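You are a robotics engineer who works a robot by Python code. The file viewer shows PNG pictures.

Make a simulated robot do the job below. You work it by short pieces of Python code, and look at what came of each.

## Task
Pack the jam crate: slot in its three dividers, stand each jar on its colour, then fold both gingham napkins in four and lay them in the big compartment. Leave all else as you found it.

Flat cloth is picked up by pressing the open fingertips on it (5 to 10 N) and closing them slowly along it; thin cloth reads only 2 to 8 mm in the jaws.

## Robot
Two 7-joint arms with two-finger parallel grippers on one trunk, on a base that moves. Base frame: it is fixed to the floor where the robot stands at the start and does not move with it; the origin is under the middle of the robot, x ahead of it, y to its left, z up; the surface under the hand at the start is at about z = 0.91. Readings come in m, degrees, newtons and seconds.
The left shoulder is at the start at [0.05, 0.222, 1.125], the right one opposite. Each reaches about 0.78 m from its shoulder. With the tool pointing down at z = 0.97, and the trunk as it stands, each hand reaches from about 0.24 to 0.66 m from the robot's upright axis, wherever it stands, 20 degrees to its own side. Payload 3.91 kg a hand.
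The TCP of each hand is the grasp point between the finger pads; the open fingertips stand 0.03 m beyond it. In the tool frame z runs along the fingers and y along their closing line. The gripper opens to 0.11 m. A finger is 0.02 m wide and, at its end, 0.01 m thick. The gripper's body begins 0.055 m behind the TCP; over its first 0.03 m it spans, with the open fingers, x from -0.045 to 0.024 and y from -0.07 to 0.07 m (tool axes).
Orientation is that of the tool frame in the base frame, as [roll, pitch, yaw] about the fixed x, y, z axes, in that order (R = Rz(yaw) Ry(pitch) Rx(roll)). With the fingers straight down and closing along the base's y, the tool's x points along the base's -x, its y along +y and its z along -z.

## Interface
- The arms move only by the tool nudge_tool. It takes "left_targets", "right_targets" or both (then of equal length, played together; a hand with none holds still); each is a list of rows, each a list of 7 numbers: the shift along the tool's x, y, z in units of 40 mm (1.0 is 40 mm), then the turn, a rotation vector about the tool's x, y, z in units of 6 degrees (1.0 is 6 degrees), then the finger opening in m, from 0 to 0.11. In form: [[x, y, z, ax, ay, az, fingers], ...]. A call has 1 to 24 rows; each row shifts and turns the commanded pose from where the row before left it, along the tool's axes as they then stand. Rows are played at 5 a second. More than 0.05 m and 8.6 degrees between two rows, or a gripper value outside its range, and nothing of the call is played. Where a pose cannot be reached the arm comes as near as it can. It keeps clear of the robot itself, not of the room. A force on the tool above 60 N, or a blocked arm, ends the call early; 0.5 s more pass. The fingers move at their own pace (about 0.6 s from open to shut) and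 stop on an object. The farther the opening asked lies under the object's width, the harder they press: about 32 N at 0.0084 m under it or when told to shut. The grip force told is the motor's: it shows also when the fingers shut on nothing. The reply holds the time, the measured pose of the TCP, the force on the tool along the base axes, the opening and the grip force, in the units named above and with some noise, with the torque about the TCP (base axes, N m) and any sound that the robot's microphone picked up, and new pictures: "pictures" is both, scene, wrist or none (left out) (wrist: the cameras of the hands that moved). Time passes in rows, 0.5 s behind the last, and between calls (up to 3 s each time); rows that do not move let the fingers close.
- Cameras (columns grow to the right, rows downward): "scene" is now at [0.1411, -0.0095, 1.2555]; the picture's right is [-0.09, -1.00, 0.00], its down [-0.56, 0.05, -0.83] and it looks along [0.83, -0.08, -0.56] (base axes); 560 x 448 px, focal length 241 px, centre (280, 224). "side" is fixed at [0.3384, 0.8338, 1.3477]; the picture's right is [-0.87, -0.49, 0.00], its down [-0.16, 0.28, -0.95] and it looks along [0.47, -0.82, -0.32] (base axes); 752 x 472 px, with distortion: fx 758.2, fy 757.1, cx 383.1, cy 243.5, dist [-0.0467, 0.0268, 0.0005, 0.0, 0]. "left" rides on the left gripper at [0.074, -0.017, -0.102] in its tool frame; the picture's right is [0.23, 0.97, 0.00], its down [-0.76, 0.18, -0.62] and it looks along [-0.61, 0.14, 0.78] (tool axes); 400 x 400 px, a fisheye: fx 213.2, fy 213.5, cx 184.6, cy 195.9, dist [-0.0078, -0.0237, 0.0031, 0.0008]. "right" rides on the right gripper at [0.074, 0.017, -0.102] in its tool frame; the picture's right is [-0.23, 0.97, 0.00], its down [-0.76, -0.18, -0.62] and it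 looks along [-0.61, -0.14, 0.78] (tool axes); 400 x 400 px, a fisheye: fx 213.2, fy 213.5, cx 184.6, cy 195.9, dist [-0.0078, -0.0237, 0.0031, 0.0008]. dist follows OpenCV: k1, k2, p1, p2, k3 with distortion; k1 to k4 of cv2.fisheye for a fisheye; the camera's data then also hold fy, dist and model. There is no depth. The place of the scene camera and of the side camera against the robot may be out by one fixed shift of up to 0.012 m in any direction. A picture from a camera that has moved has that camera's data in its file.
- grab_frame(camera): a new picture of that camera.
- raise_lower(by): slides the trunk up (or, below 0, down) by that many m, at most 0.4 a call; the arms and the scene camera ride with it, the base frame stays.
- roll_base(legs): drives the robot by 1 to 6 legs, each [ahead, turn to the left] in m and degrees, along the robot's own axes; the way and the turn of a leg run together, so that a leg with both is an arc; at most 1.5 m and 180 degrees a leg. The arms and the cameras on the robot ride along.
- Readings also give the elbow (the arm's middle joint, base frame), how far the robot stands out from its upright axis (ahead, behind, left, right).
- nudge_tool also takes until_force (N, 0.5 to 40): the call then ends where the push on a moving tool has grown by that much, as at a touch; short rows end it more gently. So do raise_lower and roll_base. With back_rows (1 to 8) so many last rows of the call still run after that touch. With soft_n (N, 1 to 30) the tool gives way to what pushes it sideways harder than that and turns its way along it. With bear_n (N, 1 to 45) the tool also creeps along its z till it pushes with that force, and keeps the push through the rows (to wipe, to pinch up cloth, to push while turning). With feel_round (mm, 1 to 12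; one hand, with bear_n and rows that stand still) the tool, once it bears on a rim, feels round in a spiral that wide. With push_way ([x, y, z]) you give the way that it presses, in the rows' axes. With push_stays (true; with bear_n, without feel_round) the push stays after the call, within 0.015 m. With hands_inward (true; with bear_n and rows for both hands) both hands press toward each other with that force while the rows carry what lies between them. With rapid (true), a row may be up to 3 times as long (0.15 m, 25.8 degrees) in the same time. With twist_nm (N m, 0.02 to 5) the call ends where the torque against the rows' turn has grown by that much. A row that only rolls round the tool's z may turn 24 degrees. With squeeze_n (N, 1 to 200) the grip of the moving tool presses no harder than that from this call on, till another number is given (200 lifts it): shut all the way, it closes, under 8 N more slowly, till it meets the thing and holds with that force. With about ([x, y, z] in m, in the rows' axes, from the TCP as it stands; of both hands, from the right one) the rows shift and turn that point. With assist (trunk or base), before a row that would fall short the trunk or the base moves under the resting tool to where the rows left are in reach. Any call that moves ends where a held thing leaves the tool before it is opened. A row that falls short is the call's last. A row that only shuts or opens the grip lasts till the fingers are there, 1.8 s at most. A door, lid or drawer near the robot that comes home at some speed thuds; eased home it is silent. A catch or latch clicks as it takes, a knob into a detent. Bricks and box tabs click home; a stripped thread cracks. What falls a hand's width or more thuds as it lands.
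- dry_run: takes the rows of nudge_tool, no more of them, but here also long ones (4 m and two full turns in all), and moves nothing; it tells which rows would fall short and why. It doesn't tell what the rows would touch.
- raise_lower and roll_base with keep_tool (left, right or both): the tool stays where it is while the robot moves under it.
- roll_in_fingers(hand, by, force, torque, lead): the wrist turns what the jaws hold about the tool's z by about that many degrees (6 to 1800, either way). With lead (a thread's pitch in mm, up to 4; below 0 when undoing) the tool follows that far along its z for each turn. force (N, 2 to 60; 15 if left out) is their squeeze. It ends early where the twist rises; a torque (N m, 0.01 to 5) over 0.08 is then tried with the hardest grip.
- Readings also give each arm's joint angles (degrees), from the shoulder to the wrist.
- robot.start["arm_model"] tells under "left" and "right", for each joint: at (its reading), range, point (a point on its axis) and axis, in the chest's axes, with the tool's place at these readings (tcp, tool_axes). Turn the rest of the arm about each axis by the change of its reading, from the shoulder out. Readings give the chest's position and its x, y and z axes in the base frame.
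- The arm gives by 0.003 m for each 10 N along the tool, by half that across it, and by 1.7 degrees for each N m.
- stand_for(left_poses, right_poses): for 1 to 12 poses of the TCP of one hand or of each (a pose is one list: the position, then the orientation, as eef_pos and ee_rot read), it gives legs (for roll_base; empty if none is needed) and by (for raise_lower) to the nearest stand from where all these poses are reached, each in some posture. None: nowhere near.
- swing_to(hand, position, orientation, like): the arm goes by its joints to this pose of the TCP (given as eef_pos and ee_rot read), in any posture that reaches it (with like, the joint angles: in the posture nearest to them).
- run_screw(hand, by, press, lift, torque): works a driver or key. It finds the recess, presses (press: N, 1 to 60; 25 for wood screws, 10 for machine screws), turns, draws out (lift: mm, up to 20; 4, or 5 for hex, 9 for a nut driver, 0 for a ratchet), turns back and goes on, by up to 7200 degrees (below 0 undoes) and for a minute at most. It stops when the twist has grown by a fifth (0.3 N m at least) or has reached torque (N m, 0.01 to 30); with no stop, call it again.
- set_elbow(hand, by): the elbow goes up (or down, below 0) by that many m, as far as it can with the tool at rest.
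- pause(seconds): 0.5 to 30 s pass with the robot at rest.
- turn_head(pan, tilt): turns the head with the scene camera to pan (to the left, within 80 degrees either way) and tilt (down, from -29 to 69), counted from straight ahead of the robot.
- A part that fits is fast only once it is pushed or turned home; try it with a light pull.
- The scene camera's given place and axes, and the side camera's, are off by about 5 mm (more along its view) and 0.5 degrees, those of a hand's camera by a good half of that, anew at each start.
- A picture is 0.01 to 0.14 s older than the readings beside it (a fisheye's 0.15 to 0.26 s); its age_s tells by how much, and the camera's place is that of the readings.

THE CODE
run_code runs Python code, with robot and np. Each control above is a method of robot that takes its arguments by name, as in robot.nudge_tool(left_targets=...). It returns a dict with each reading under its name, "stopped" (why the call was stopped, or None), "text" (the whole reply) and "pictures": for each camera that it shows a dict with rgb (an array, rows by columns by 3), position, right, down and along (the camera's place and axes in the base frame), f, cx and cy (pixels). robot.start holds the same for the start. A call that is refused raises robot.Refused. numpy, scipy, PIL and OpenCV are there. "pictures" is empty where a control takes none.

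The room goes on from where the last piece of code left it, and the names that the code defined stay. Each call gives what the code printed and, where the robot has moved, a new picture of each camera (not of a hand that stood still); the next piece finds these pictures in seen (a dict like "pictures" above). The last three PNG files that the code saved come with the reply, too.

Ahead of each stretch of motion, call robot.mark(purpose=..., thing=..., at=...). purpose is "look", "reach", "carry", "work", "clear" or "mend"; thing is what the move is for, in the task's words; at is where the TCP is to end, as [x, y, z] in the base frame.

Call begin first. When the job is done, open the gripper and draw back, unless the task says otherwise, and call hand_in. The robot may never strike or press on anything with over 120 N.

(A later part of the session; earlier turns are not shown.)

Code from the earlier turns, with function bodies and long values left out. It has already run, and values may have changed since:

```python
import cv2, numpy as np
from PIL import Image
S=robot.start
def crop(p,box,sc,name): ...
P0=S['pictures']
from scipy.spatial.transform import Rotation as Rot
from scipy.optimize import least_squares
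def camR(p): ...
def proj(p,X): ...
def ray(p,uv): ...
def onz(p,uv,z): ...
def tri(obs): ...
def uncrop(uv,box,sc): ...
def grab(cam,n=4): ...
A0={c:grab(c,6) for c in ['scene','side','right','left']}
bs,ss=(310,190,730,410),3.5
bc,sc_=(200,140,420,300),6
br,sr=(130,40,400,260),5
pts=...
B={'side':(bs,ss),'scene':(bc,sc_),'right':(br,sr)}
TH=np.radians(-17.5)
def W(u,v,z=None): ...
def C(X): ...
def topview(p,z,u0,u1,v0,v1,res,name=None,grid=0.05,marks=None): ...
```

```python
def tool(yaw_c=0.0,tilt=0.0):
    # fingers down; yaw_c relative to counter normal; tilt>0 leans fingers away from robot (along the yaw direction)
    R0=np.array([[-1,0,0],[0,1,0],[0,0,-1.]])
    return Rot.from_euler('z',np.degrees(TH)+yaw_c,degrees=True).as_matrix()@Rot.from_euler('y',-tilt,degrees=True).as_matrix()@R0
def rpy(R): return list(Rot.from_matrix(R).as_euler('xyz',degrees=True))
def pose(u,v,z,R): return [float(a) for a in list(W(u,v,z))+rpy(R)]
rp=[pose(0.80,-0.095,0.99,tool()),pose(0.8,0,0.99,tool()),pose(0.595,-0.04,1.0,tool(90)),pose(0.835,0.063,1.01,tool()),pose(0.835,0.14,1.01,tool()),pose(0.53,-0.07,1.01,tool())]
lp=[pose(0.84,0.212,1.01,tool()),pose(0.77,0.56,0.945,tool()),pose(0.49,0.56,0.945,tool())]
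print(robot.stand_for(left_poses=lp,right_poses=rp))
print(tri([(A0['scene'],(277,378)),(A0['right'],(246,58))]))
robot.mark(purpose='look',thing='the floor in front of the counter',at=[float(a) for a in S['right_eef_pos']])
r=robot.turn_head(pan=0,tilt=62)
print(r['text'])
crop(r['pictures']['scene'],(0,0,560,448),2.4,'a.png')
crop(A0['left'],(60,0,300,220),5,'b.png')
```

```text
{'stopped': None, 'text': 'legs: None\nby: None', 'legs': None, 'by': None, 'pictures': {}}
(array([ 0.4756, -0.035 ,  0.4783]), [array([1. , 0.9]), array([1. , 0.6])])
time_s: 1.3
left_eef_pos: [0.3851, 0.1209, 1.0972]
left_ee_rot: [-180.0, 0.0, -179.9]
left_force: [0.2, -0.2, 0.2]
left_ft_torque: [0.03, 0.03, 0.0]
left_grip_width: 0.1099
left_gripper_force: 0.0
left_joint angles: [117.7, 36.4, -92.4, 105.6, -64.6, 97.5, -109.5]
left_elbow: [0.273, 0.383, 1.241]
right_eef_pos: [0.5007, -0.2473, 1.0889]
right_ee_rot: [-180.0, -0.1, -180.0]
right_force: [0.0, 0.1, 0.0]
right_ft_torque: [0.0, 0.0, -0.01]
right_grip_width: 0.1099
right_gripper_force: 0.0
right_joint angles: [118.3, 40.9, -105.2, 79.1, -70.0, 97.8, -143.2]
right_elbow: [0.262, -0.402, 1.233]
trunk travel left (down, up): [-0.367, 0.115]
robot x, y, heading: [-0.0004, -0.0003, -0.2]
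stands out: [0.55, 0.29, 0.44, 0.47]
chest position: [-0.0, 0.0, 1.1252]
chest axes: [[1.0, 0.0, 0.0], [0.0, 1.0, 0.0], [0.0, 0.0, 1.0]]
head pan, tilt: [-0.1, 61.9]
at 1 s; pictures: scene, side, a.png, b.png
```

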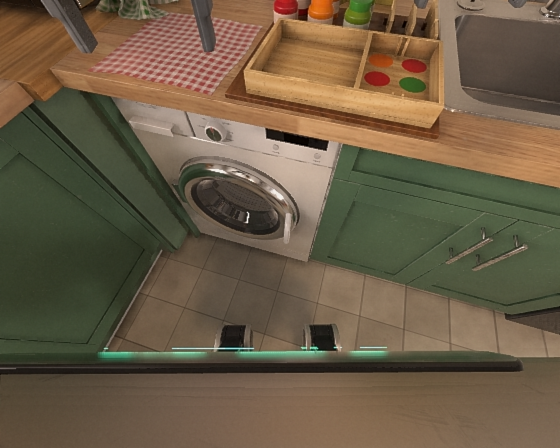

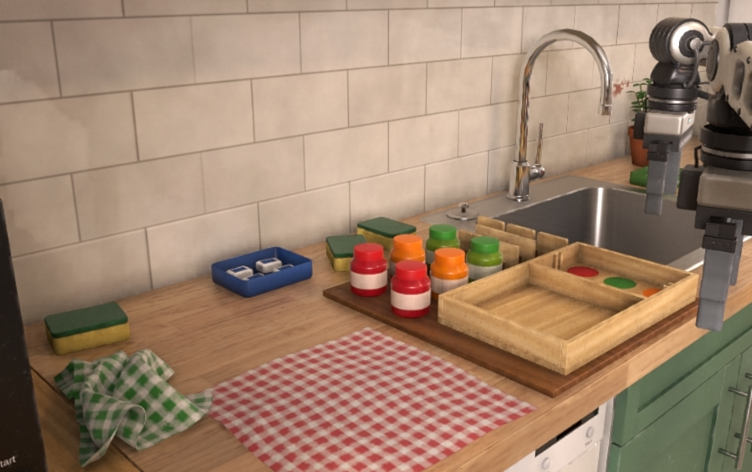

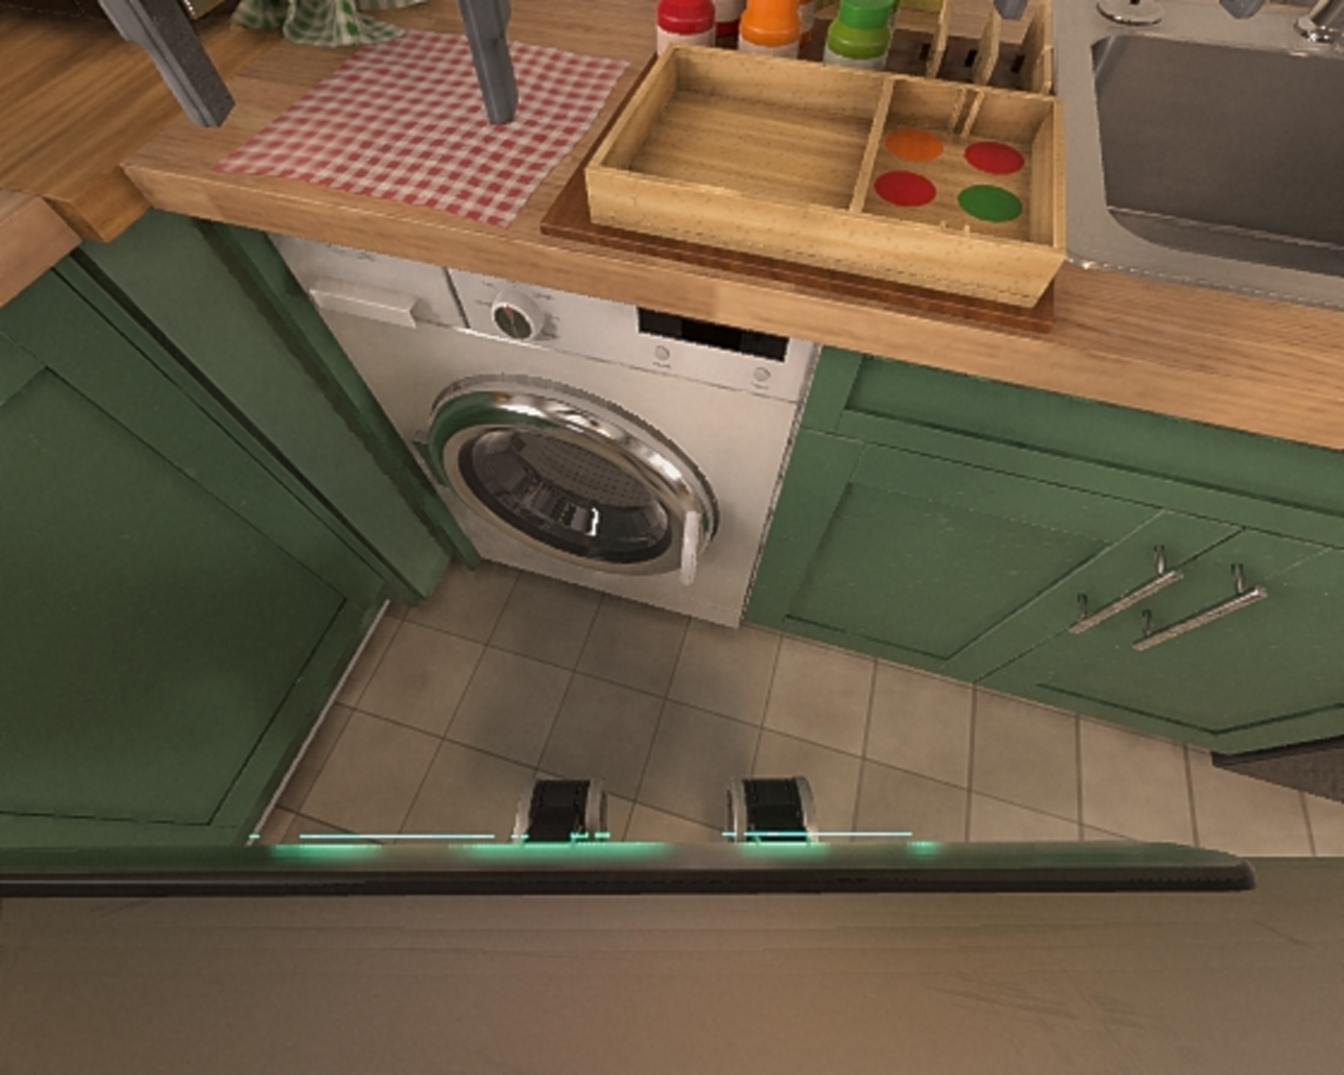

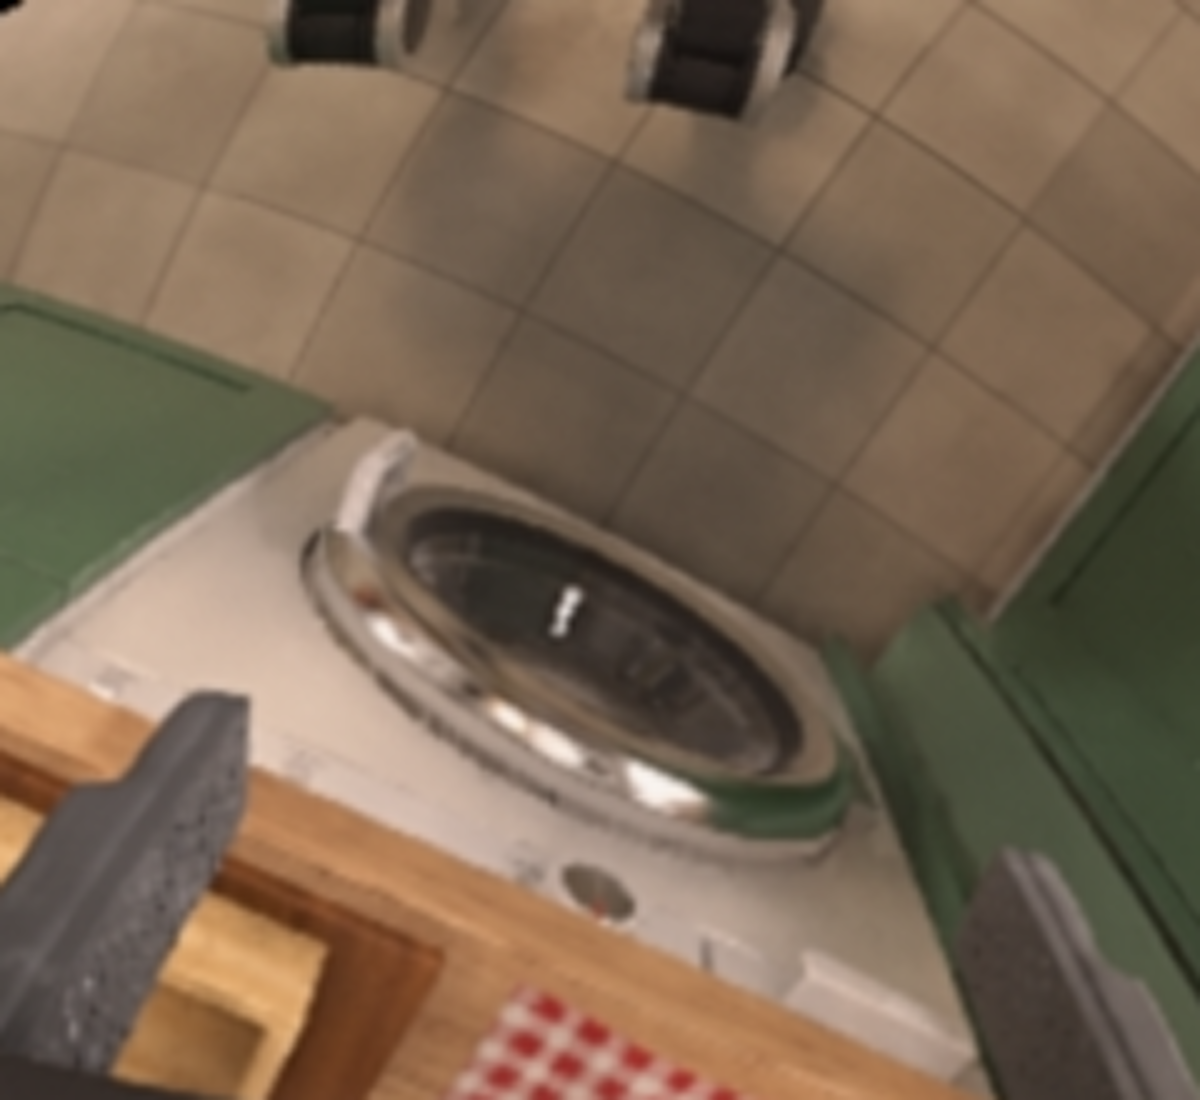

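```python
A1=r['pictures']['scene']
print('wheel front',tri([(A1,(234,325)),(A0['left'],uncrop((693,108),(60,0),5))]), tri([(A1,(323,324)),(A0['left'],uncrop((330,62),(60,0),5))]))
print('chest edge ray',ray(A1,(280,352)),A1['position'])
print('spout',[C(x) if i==0 else x for i,x in enumerate(tri([(A0['scene'],(526,125)),(A0['side'],(606,113))]))])
print('tap base',[C(x) if i==0 else x for i,x in enumerate(tri([(A0['scene'],(460,176)),(A0['side'],(518,197))]))])
AM=S['arm_model']
def fk(hand,q,full=False):
    m=AM[hand]; R=np.eye(3); t=np.zeros(3); P=[]
    for i in range(7):
        a=np.array(m['axis'][i]); a=a/np.linalg.norm(a); p=np.array(m['point'][i])
        P.append(R@p+t)
        Ri=Rot.from_rotvec(a*np.radians(q[i]-m['at'][i])).as_matrix()
        t=t+R@(p-Ri@p); R=R@Ri
    pos=R@np.array(m['tcp'])+t; Rt=R@np.array(m['tool_axes']).T
    return (pos,Rt,np.array(P)) if full else (pos,Rt)
def ik(hand,pos,R,q0,wq=0.002):
    lo,hi=np.array(AM[hand]['range']).T; q0=np.clip(np.array(q0,float),lo+2.01,hi-2.01)
    def f(q):
        p,Rt=fk(hand,q)
        return np.r_[(p-pos)*1000,Rot.from_matrix(Rt@R.T).as_rotvec()*200,(q-q0)*wq]
    s=least_squares(f,q0,bounds=(lo+2,hi-2),max_nfev=60)
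    e=f(s.x); return s.x,np.linalg.norm(e[:3]),np.degrees(np.linalg.norm(e[3:6])/200)
def test(hand,stand,cz,items):
    u0,v0,h=stand; Rb=Rot.from_euler('z',np.degrees(TH)+h,degrees=True).as_matrix(); o=W(u0,v0,cz)
    q=AM[hand]['at']
    for (u,v,z,yaw,tilt) in items:
        p=Rb.T@(W(u,v,z)-o); R=Rb.T@tool(yaw,tilt)
        qq,e,ea=ik(hand,p,R,q)
        print(hand,(u,v,z,yaw,tilt),np.round(qq),'err %.1f %.1f'%(e,ea))
for st in [(0.26,0.2,0)]:
    print(st)
    test('right',st,1.125,[(0.8,-0.095,0.99,0,0),(0.8,-0.095,1.08,0,0),(0.8,0,0.99,0,0),(0.595,-0.04,0.99,0,0),(0.56,-0.06,0.99,90,0),(0.56,-0.06,0.99,-90,0),(0.63,-0.06,0.99,90,0),(0.63,-0.06,0.99,-90,0),(0.835,0.063,1.01,0,0),(0.835,0.14,1.01,0,0),(0.84,0.212,1.01,0,0),(0.84,0.212,1.08,0,0),(0.53,-0.005,1.01,0,0),(0.53,-0.07,1.08,0,0)])
    test('left',st,1.125,[(0.84,0.212,1.01,0,0),(0.53,-0.005,1.01,0,0),(0.66,-0.07,1.01,0,0),(0.595,-0.005,1.01,0,0),(0.8,0.6,0.95,0,0),(0.5,0.55,0.945,0,0),(0.5,0.3,0.945,0,0),(0.595,0.125,0.97,0,0)])
```

```text
wheel front (array([0.1844, 0.1243, 0.474 ]), [array([ 2.2, -1.3]), array([ 2.1, -0.5])]) (array([ 0.1858, -0.1265,  0.4449]), [array([-0.2,  0.1]), array([-0.2,  0.1])])
chest edge ray [[ 0.0019 -0.     -1.    ]] [ 0.1118 -0.0001  1.2124]
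spout [array([ 0.8431, -0.4037,  1.1272]), [array([-1.3,  2.2]), array([ 0.2, -2.6])]]
tap base [array([ 1.051 , -0.4181,  0.9162]), [array([-0.5,  1.4]), array([-0.3, -2.2])]]
(0.26, 0.2, 0)
right (0.8, -0.095, 0.99, 0, 0) [ 107.   42. -109.   72.  -76.   87. -153.] err 0.0 0.0
right (0.8, -0.095, 1.08, 0, 0) [ 115.   39. -107.   65.  -72.   98. -156.] err 0.0 0.0
right (0.8, 0, 0.99, 0, 0) [ 107.   32. -108.   73.  -74.   86. -141.] err 0.0 0.0
right (0.595, -0.04, 0.99, 0, 0) [ 117.   65. -109.  128.  -77.   88. -119.] err 0.0 0.0
right (0.56, -0.06, 0.99, 90, 0) [  82.   57.  -66.  142.  -81.  113. -170.] err 52.8 17.6
right (0.56, -0.06, 0.99, -90, 0) [ 122.   73. -111.  136.  -77.   90.  -29.] err 0.0 0.0
right (0.63, -0.06, 0.99, 90, 0) [  84.   52.  -70.  133.  -90.  113. -170.] err 68.0 24.2
right (0.63, -0.06, 0.99, -90, 0) [ 121.   63. -114.  120.  -77.   86.  -36.] err 0.0 0.0
right (0.835, 0.063, 1.01, 0, 0) [ 105.   17. -106.   55.  -72.   89. -144.] err 0.0 0.0
right (0.835, 0.14, 1.01, 0, 0) [ 104.    5. -104.   46.  -71.   90. -141.] err 0.0 0.0
right (0.84, 0.212, 1.01, 0, 0) [ 101.  -15. -105.   19.  -70.   94. -147.] err 0.0 0.0
right (0.84, 0.212, 1.08, 0, 0) [ 106.  -19.  -93.    8.  -80.  102. -152.] err 5.5 1.5
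right (0.53, -0.005, 1.01, 0, 0) [ 123.   63. -105.  141.  -70.   88. -104.] err 0.0 0.0
right (0.53, -0.07, 1.08, 0, 0) [ 131.   75.  -99.  134.  -60.  105. -118.] err 0.0 0.0
left (0.84, 0.212, 1.01, 0, 0) [ 101.   -6. -101.   31.  -74.   93. -143.] err 0.0 0.0
left (0.53, -0.005, 1.01, 0, 0) [109. -21. -90.  80. -72.  84. -79.] err 8.2 2.2
left (0.66, -0.07, 1.01, 0, 0) [102. -21. -90.  60. -79.  79. -99.] err 46.9 12.6
left (0.595, -0.005, 1.01, 0, 0) [105. -21. -90.  68. -75.  88. -91.] err 7.4 2.0
left (0.8, 0.6, 0.95, 0, 0) [ 100.   50. -104.   62.  -81.   87. -169.] err 0.0 0.0
left (0.5, 0.55, 0.945, 0, 0) [ 106.  103. -101.  142.  -89.   95. -141.] err 0.0 0.0
left (0.5, 0.3, 0.945, 0, 0) [ 86.  36. -84. 142. -89.  95. -74.] err 1.3 0.4
left (0.595, 0.125, 0.97, 0, 0) [106.   2. -98.  98. -75.  80. -86.] err 0.0 0.0
at 1 s; pictures: none, as the robot has not moved
```

```python
st=(0.245,0.21,0)
test('right',st,1.195,[(0.8,-0.095,0.99,0,0),(0.8,-0.095,1.08,0,0),(0.595,-0.04,0.99,0,0),(0.56,-0.06,0.99,-90,0),(0.56,-0.06,1.05,-90,0),(0.835,0.063,1.01,0,0),(0.835,0.14,1.01,0,0),(0.835,0.14,1.09,0,0),(0.84,0.212,1.01,0,10),(0.84,0.212,1.09,0,10),(0.53,-0.005,1.01,0,0),(0.53,-0.07,1.08,0,0)])
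robot.mark(purpose='reach',thing='the dividers',at=[float(a) for a in W(0.75,-0.04,1.16)])
r=robot.raise_lower(by=0.07)
print(r['text'])
a=grab('scene',2); b=grab('left',2)
crop(a,(0,0,560,448),2.4,'a.png')
crop(b,(60,0,300,220),5,'b.png')
```

```text
right (0.8, -0.095, 0.99, 0, 0) [ 100.   40. -111.   66.  -77.   80. -156.] err 0.0 0.0
right (0.8, -0.095, 1.08, 0, 0) [ 108.   40. -109.   64.  -75.   90. -158.] err 0.0 0.0
right (0.595, -0.04, 0.99, 0, 0) [ 108.   65. -114.  126.  -88.   79. -121.] err 0.0 0.0
right (0.56, -0.06, 0.99, -90, 0) [ 109.   74. -115.  133.  -90.   82.  -32.] err 0.0 0.0
right (0.56, -0.06, 1.05, -90, 0) [ 120.   73. -112.  132.  -80.   89.  -33.] err 0.0 0.0
right (0.835, 0.063, 1.01, 0, 0) [  98.   16. -108.   51.  -74.   83. -147.] err 0.0 0.0
right (0.835, 0.14, 1.01, 0, 0) [  97.    4. -107.   42.  -73.   84. -144.] err 0.0 0.0
right (0.835, 0.14, 1.09, 0, 0) [ 103.    2. -103.   37.  -72.   93. -146.] err 0.0 0.0
right (0.84, 0.212, 1.01, 0, 10) [  96.   -3. -105.   43.  -82.   77. -134.] err 0.0 0.0
right (0.84, 0.212, 1.09, 0, 10) [ 103.   -4. -102.   39.  -79.   85. -137.] err 0.0 0.0
right (0.53, -0.005, 1.01, 0, 0) [ 111.   65. -112.  141.  -86.   82. -106.] err 0.0 0.0
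right (0.53, -0.07, 1.08, 0, 0) [ 122.   79. -105.  137.  -74.   97. -122.] err 0.0 0.0
time_s: 2.7
left_eef_pos: [0.3854, 0.1211, 1.1663]
left_ee_rot: [-180.0, -0.1, -179.9]
left_force: [-0.7, 0.3, 1.4]
left_ft_torque: [0.09, -0.26, -0.13]
left_grip_width: 0.1099
left_gripper_force: 0.0
left_joint angles: [117.9, 36.4, -92.5, 105.6, -64.5, 97.4, -109.6]
left_elbow: [0.273, 0.383, 1.311]
right_eef_pos: [0.5009, -0.2473, 1.158]
right_ee_rot: [-180.0, -0.1, -180.0]
right_force: [0.1, 0.2, 0.1]
right_ft_torque: [-0.12, -0.23, -0.03]
right_grip_width: 0.1099
right_gripper_force: 0.0
right_joint angles: [118.4, 40.8, -105.3, 79.0, -69.9, 97.8, -143.3]
right_elbow: [0.262, -0.402, 1.303]
trunk travel left (down, up): [-0.437, 0.045]
robot x, y, heading: [-0.0004, -0.0003, -0.2]
stands out: [0.55, 0.29, 0.44, 0.47]
chest position: [0.0002, -0.0, 1.1941]
chest axes: [[1.0, 0.0, -0.0002], [0.0, 1.0, 0.0], [0.0002, 0.0, 1.0]]
head pan, tilt: [-0.1, 62.0]
at 3 s; pictures: scene, right, left, side, a.png, b.png
```

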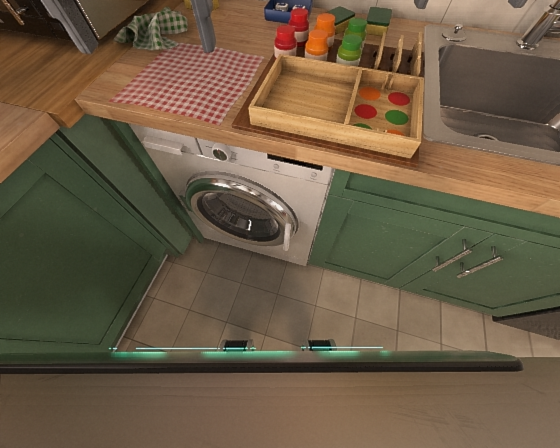

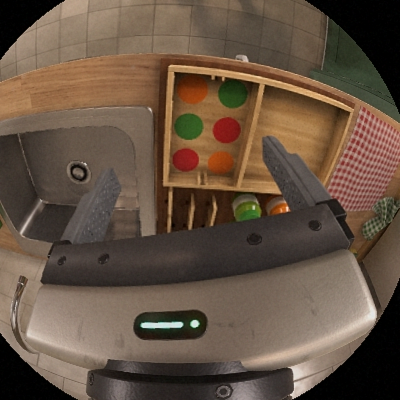

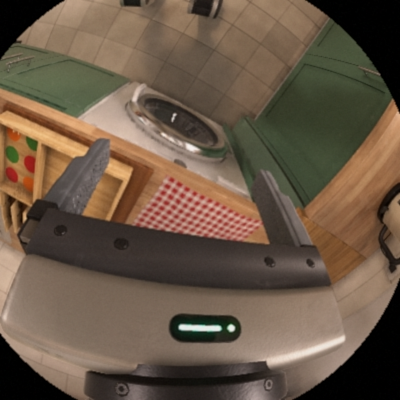

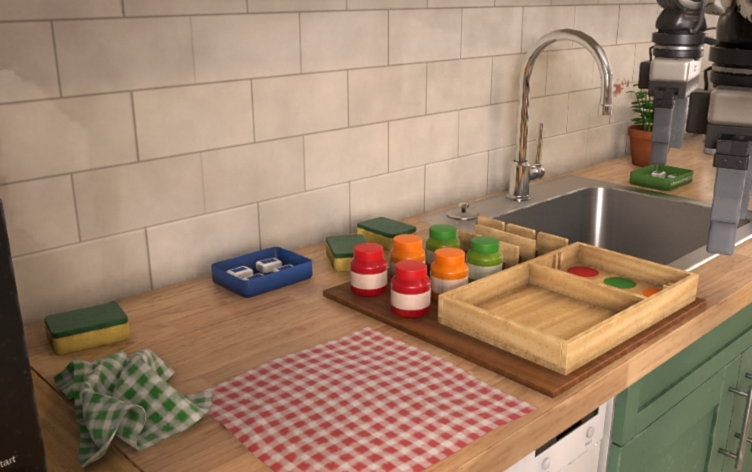

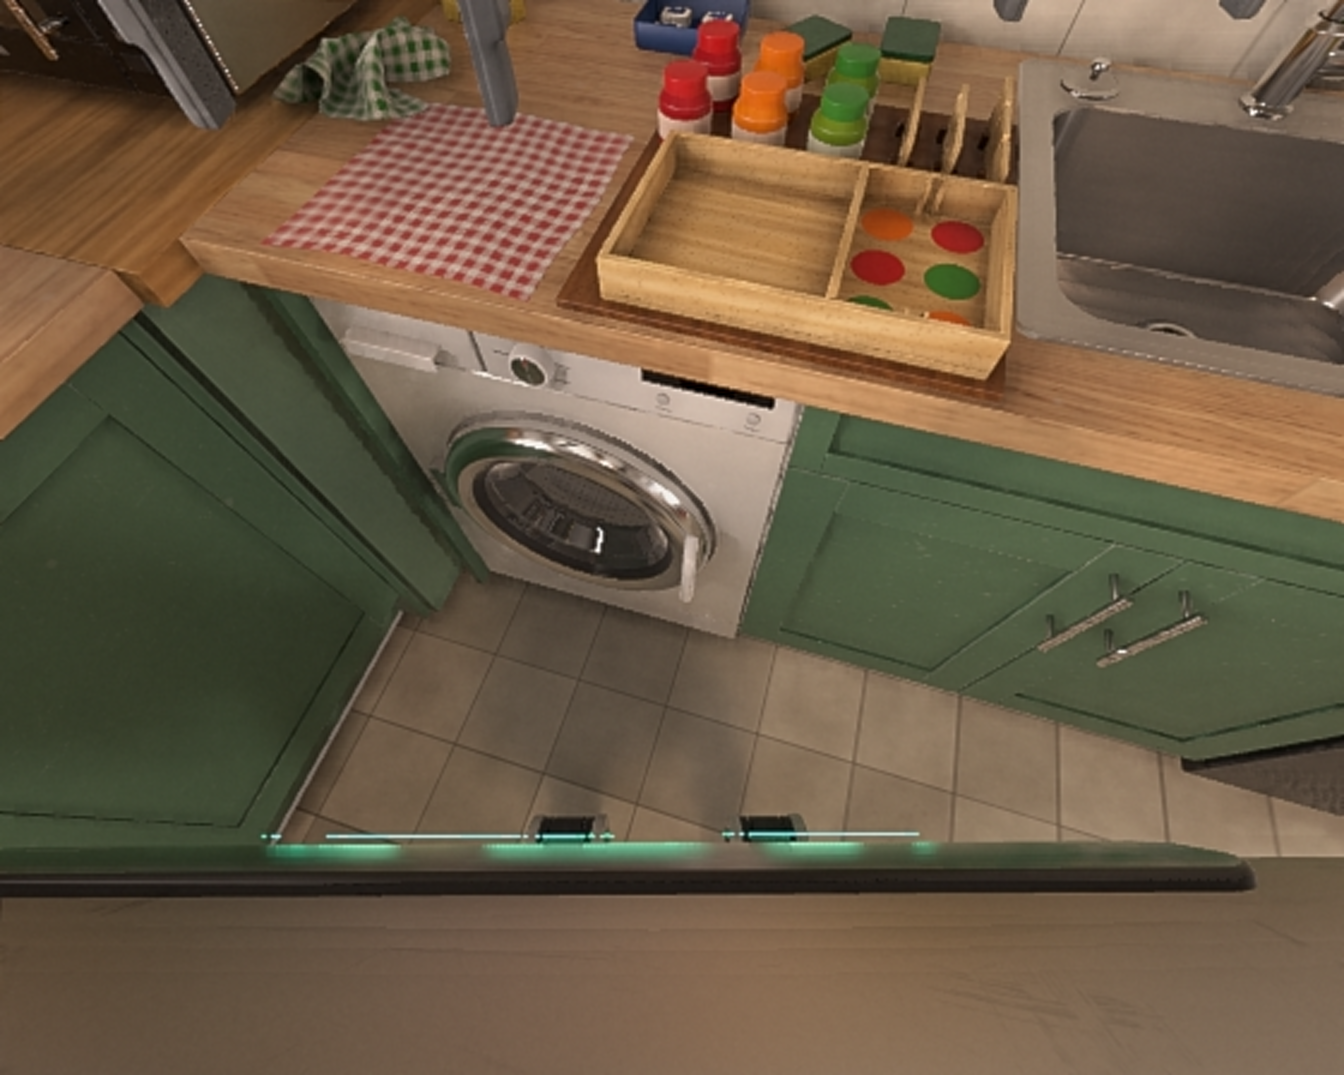

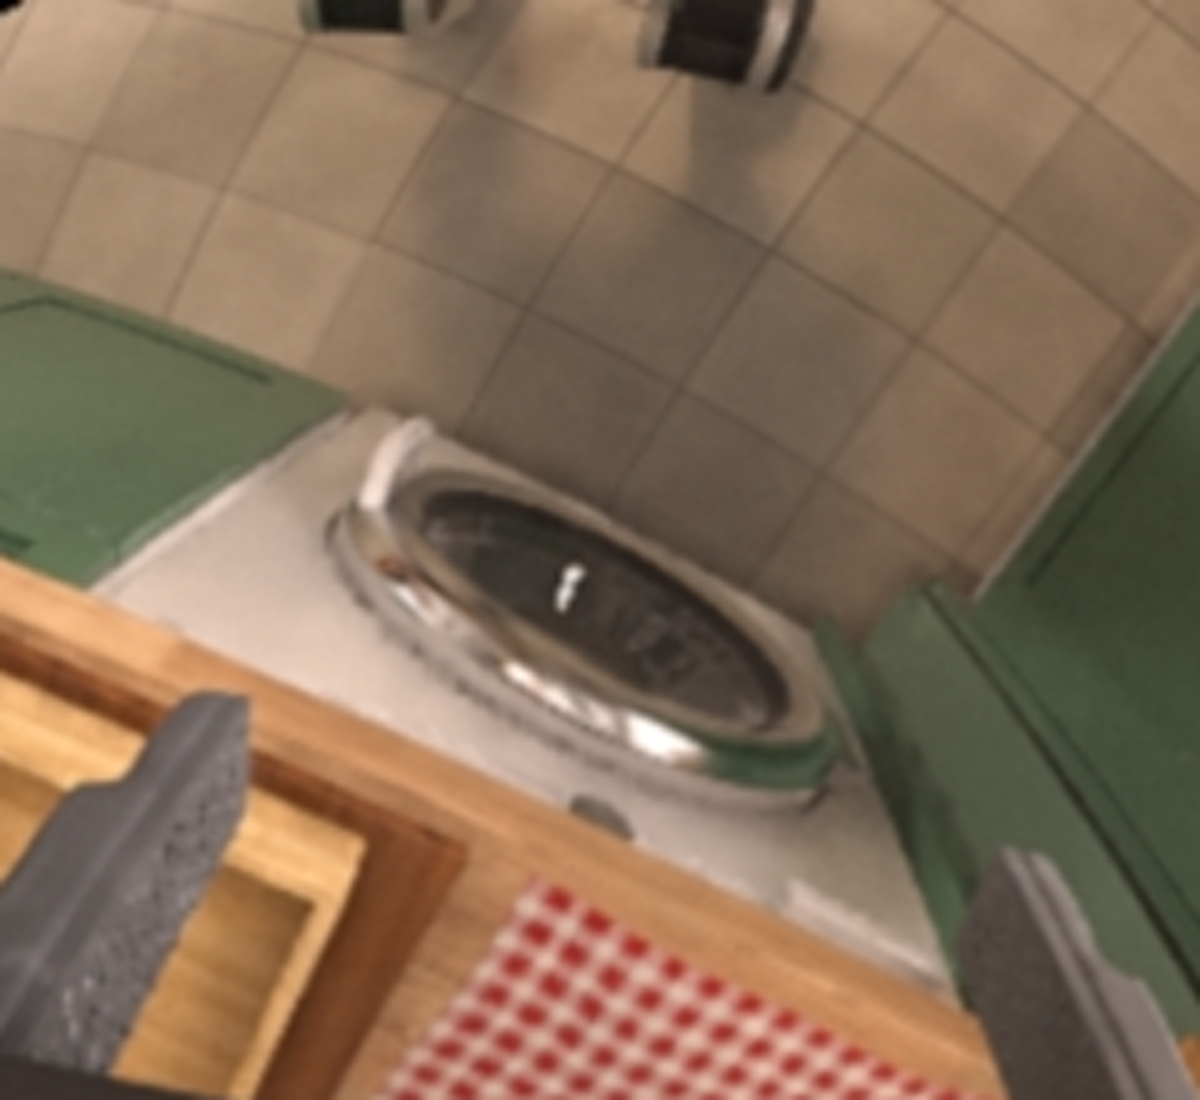

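```python
A2={c:grab(c,5) for c in ['scene','side','right','left']}
print('knee',tri([(A2['scene'],(236,340)),(A2['left'],uncrop((695,78),(60,0),5))]))
robot.mark(purpose='reach',thing='the dividers',at=[float(a) for a in W(0.745,-0.037,1.158)])
r=robot.roll_base(legs=[[0,63.9],[0.3514,-81.2]])
print(r['text'])
r=robot.turn_head(pan=-25,tilt=46)
x,y,h=r['robot x, y, heading']; print(C([x,y]),h-np.degrees(TH), C(r['right_eef_pos']),C(r['left_eef_pos']))
```

```text
knee (array([0.1495, 0.123 , 0.4859]), [array([ 2.7, -1.7]), array([ 2.5, -0.6])])
time_s: 14.9
left_eef_pos: [0.6001, 0.2745, 1.1666]
left_ee_rot: [-180.0, -0.1, -177.8]
left_force: [0.1, 0.2, -0.3]
left_ft_torque: [0.05, -0.13, -0.04]
left_grip_width: 0.1099
left_gripper_force: 0.1
left_joint angles: [117.8, 36.4, -92.4, 105.6, -64.5, 97.5, -109.5]
left_elbow: [0.478, 0.532, 1.311]
right_eef_pos: [0.7294, -0.0886, 1.1585]
right_ee_rot: [180.0, -0.1, -177.9]
right_force: [-0.8, 1.3, -1.2]
right_ft_torque: [-0.16, -0.09, 0.12]
right_grip_width: 0.1099
right_gripper_force: 0.1
right_joint angles: [118.4, 40.8, -105.1, 79.0, -69.9, 97.9, -143.2]
right_elbow: [0.496, -0.253, 1.303]
trunk travel left (down, up): [-0.436, 0.046]
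robot x, y, heading: [0.216, 0.1432, 2.2]
stands out: [0.55, 0.29, 0.44, 0.47]
chest position: [0.2199, 0.1394, 1.1941]
chest axes: [[0.9993, 0.0373, -0.0005], [-0.0373, 0.9993, 0.0001], [0.0005, -0.0001, 1.0]]
head pan, tilt: [-0.1, 62.0]
stops so far: 1
stopped in leg 2: the robot was blocked (base on something outside, ahead, 0.40 m up); the commanded pose is now the measured one
[0.1628 0.2016] 19.8 [0.7218 0.1352 1.1589] [0.4893 0.4428 1.1672]
at 16 s; pictures: scene, right, left, side
```

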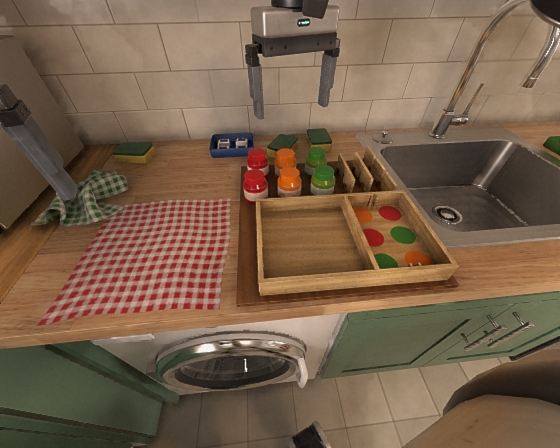

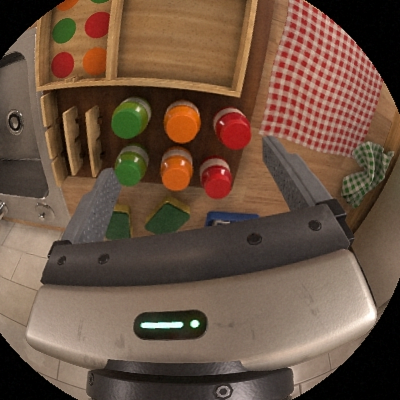

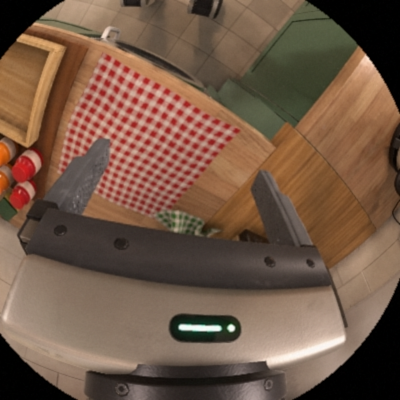

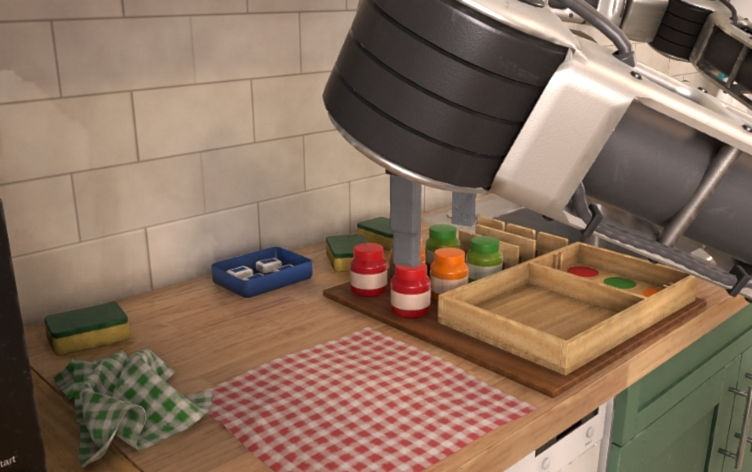

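```python
last=r
A3={c:grab(c,6) for c in ['scene','side','right','left']}
st=(C(r['chest position'])[0],C(r['chest position'])[1],19.65); print(st)
test('right',st,1.194,[(0.8,-0.095,0.99,0,0),(0.8,-0.095,1.08,0,0),(0.595,-0.04,0.99,0,0),(0.56,-0.06,0.99,-90,0),(0.56,-0.06,1.05,-90,0),(0.835,0.063,1.01,0,0),(0.835,0.14,1.01,0,0),(0.835,0.14,1.09,0,0),(0.84,0.212,1.01,0,12),(0.84,0.212,1.09,0,12),(0.53,-0.005,1.01,0,0),(0.53,-0.07,1.08,0,0)])
crop(A3['scene'],(230,130,470,310),6,'a.png')
crop(A3['right'],(30,0,270,210),6,'b.png')
crop(A2['right'],(150,50,310,240),7,'c.png')
```

```text
(np.float64(0.1672970399633149), np.float64(0.1990183670406152), 19.65)
right (0.8, -0.095, 0.99, 0, 0) [ 102.   60. -114.   63.  -78.   81. -160.] err 0.0 0.0
right (0.8, -0.095, 1.08, 0, 0) [ 112.   59. -113.   60.  -79.   93. -161.] err 0.0 0.0
right (0.595, -0.04, 0.99, 0, 0) [ 110.   89. -114.  124.  -91.   87. -125.] err 0.0 0.0
right (0.56, -0.06, 0.99, -90, 0) [ 110.   98. -112.  131.  -93.   90.  -37.] err 0.0 0.0
right (0.56, -0.06, 1.05, -90, 0) [ 116.   96. -104.  130.  -84.  101.  -36.] err 0.0 0.0
right (0.835, 0.063, 1.01, 0, 0) [  99.   37. -110.   49.  -75.   84. -150.] err 0.0 0.0
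right (0.835, 0.14, 1.01, 0, 0) [  97.   25. -109.   41.  -74.   84. -146.] err 0.0 0.0
right (0.835, 0.14, 1.09, 0, 0) [ 104.   23. -108.   37.  -72.   93. -148.] err 0.0 0.0
right (0.84, 0.212, 1.01, 0, 12) [  98.   20. -111.   48.  -81.   74. -133.] err 0.0 0.0
right (0.84, 0.212, 1.09, 0, 12) [ 106.   19. -109.   45.  -78.   82. -136.] err 0.0 0.0
right (0.53, -0.005, 1.01, 0, 0) [ 113.   90. -111.  139.  -89.   91. -111.] err 0.0 0.0
right (0.53, -0.07, 1.08, 0, 0) [ 120.  101.  -98.  134.  -79.  109. -125.] err 0.0 0.0
at 16 s; pictures: a.png, b.png, c.png
```

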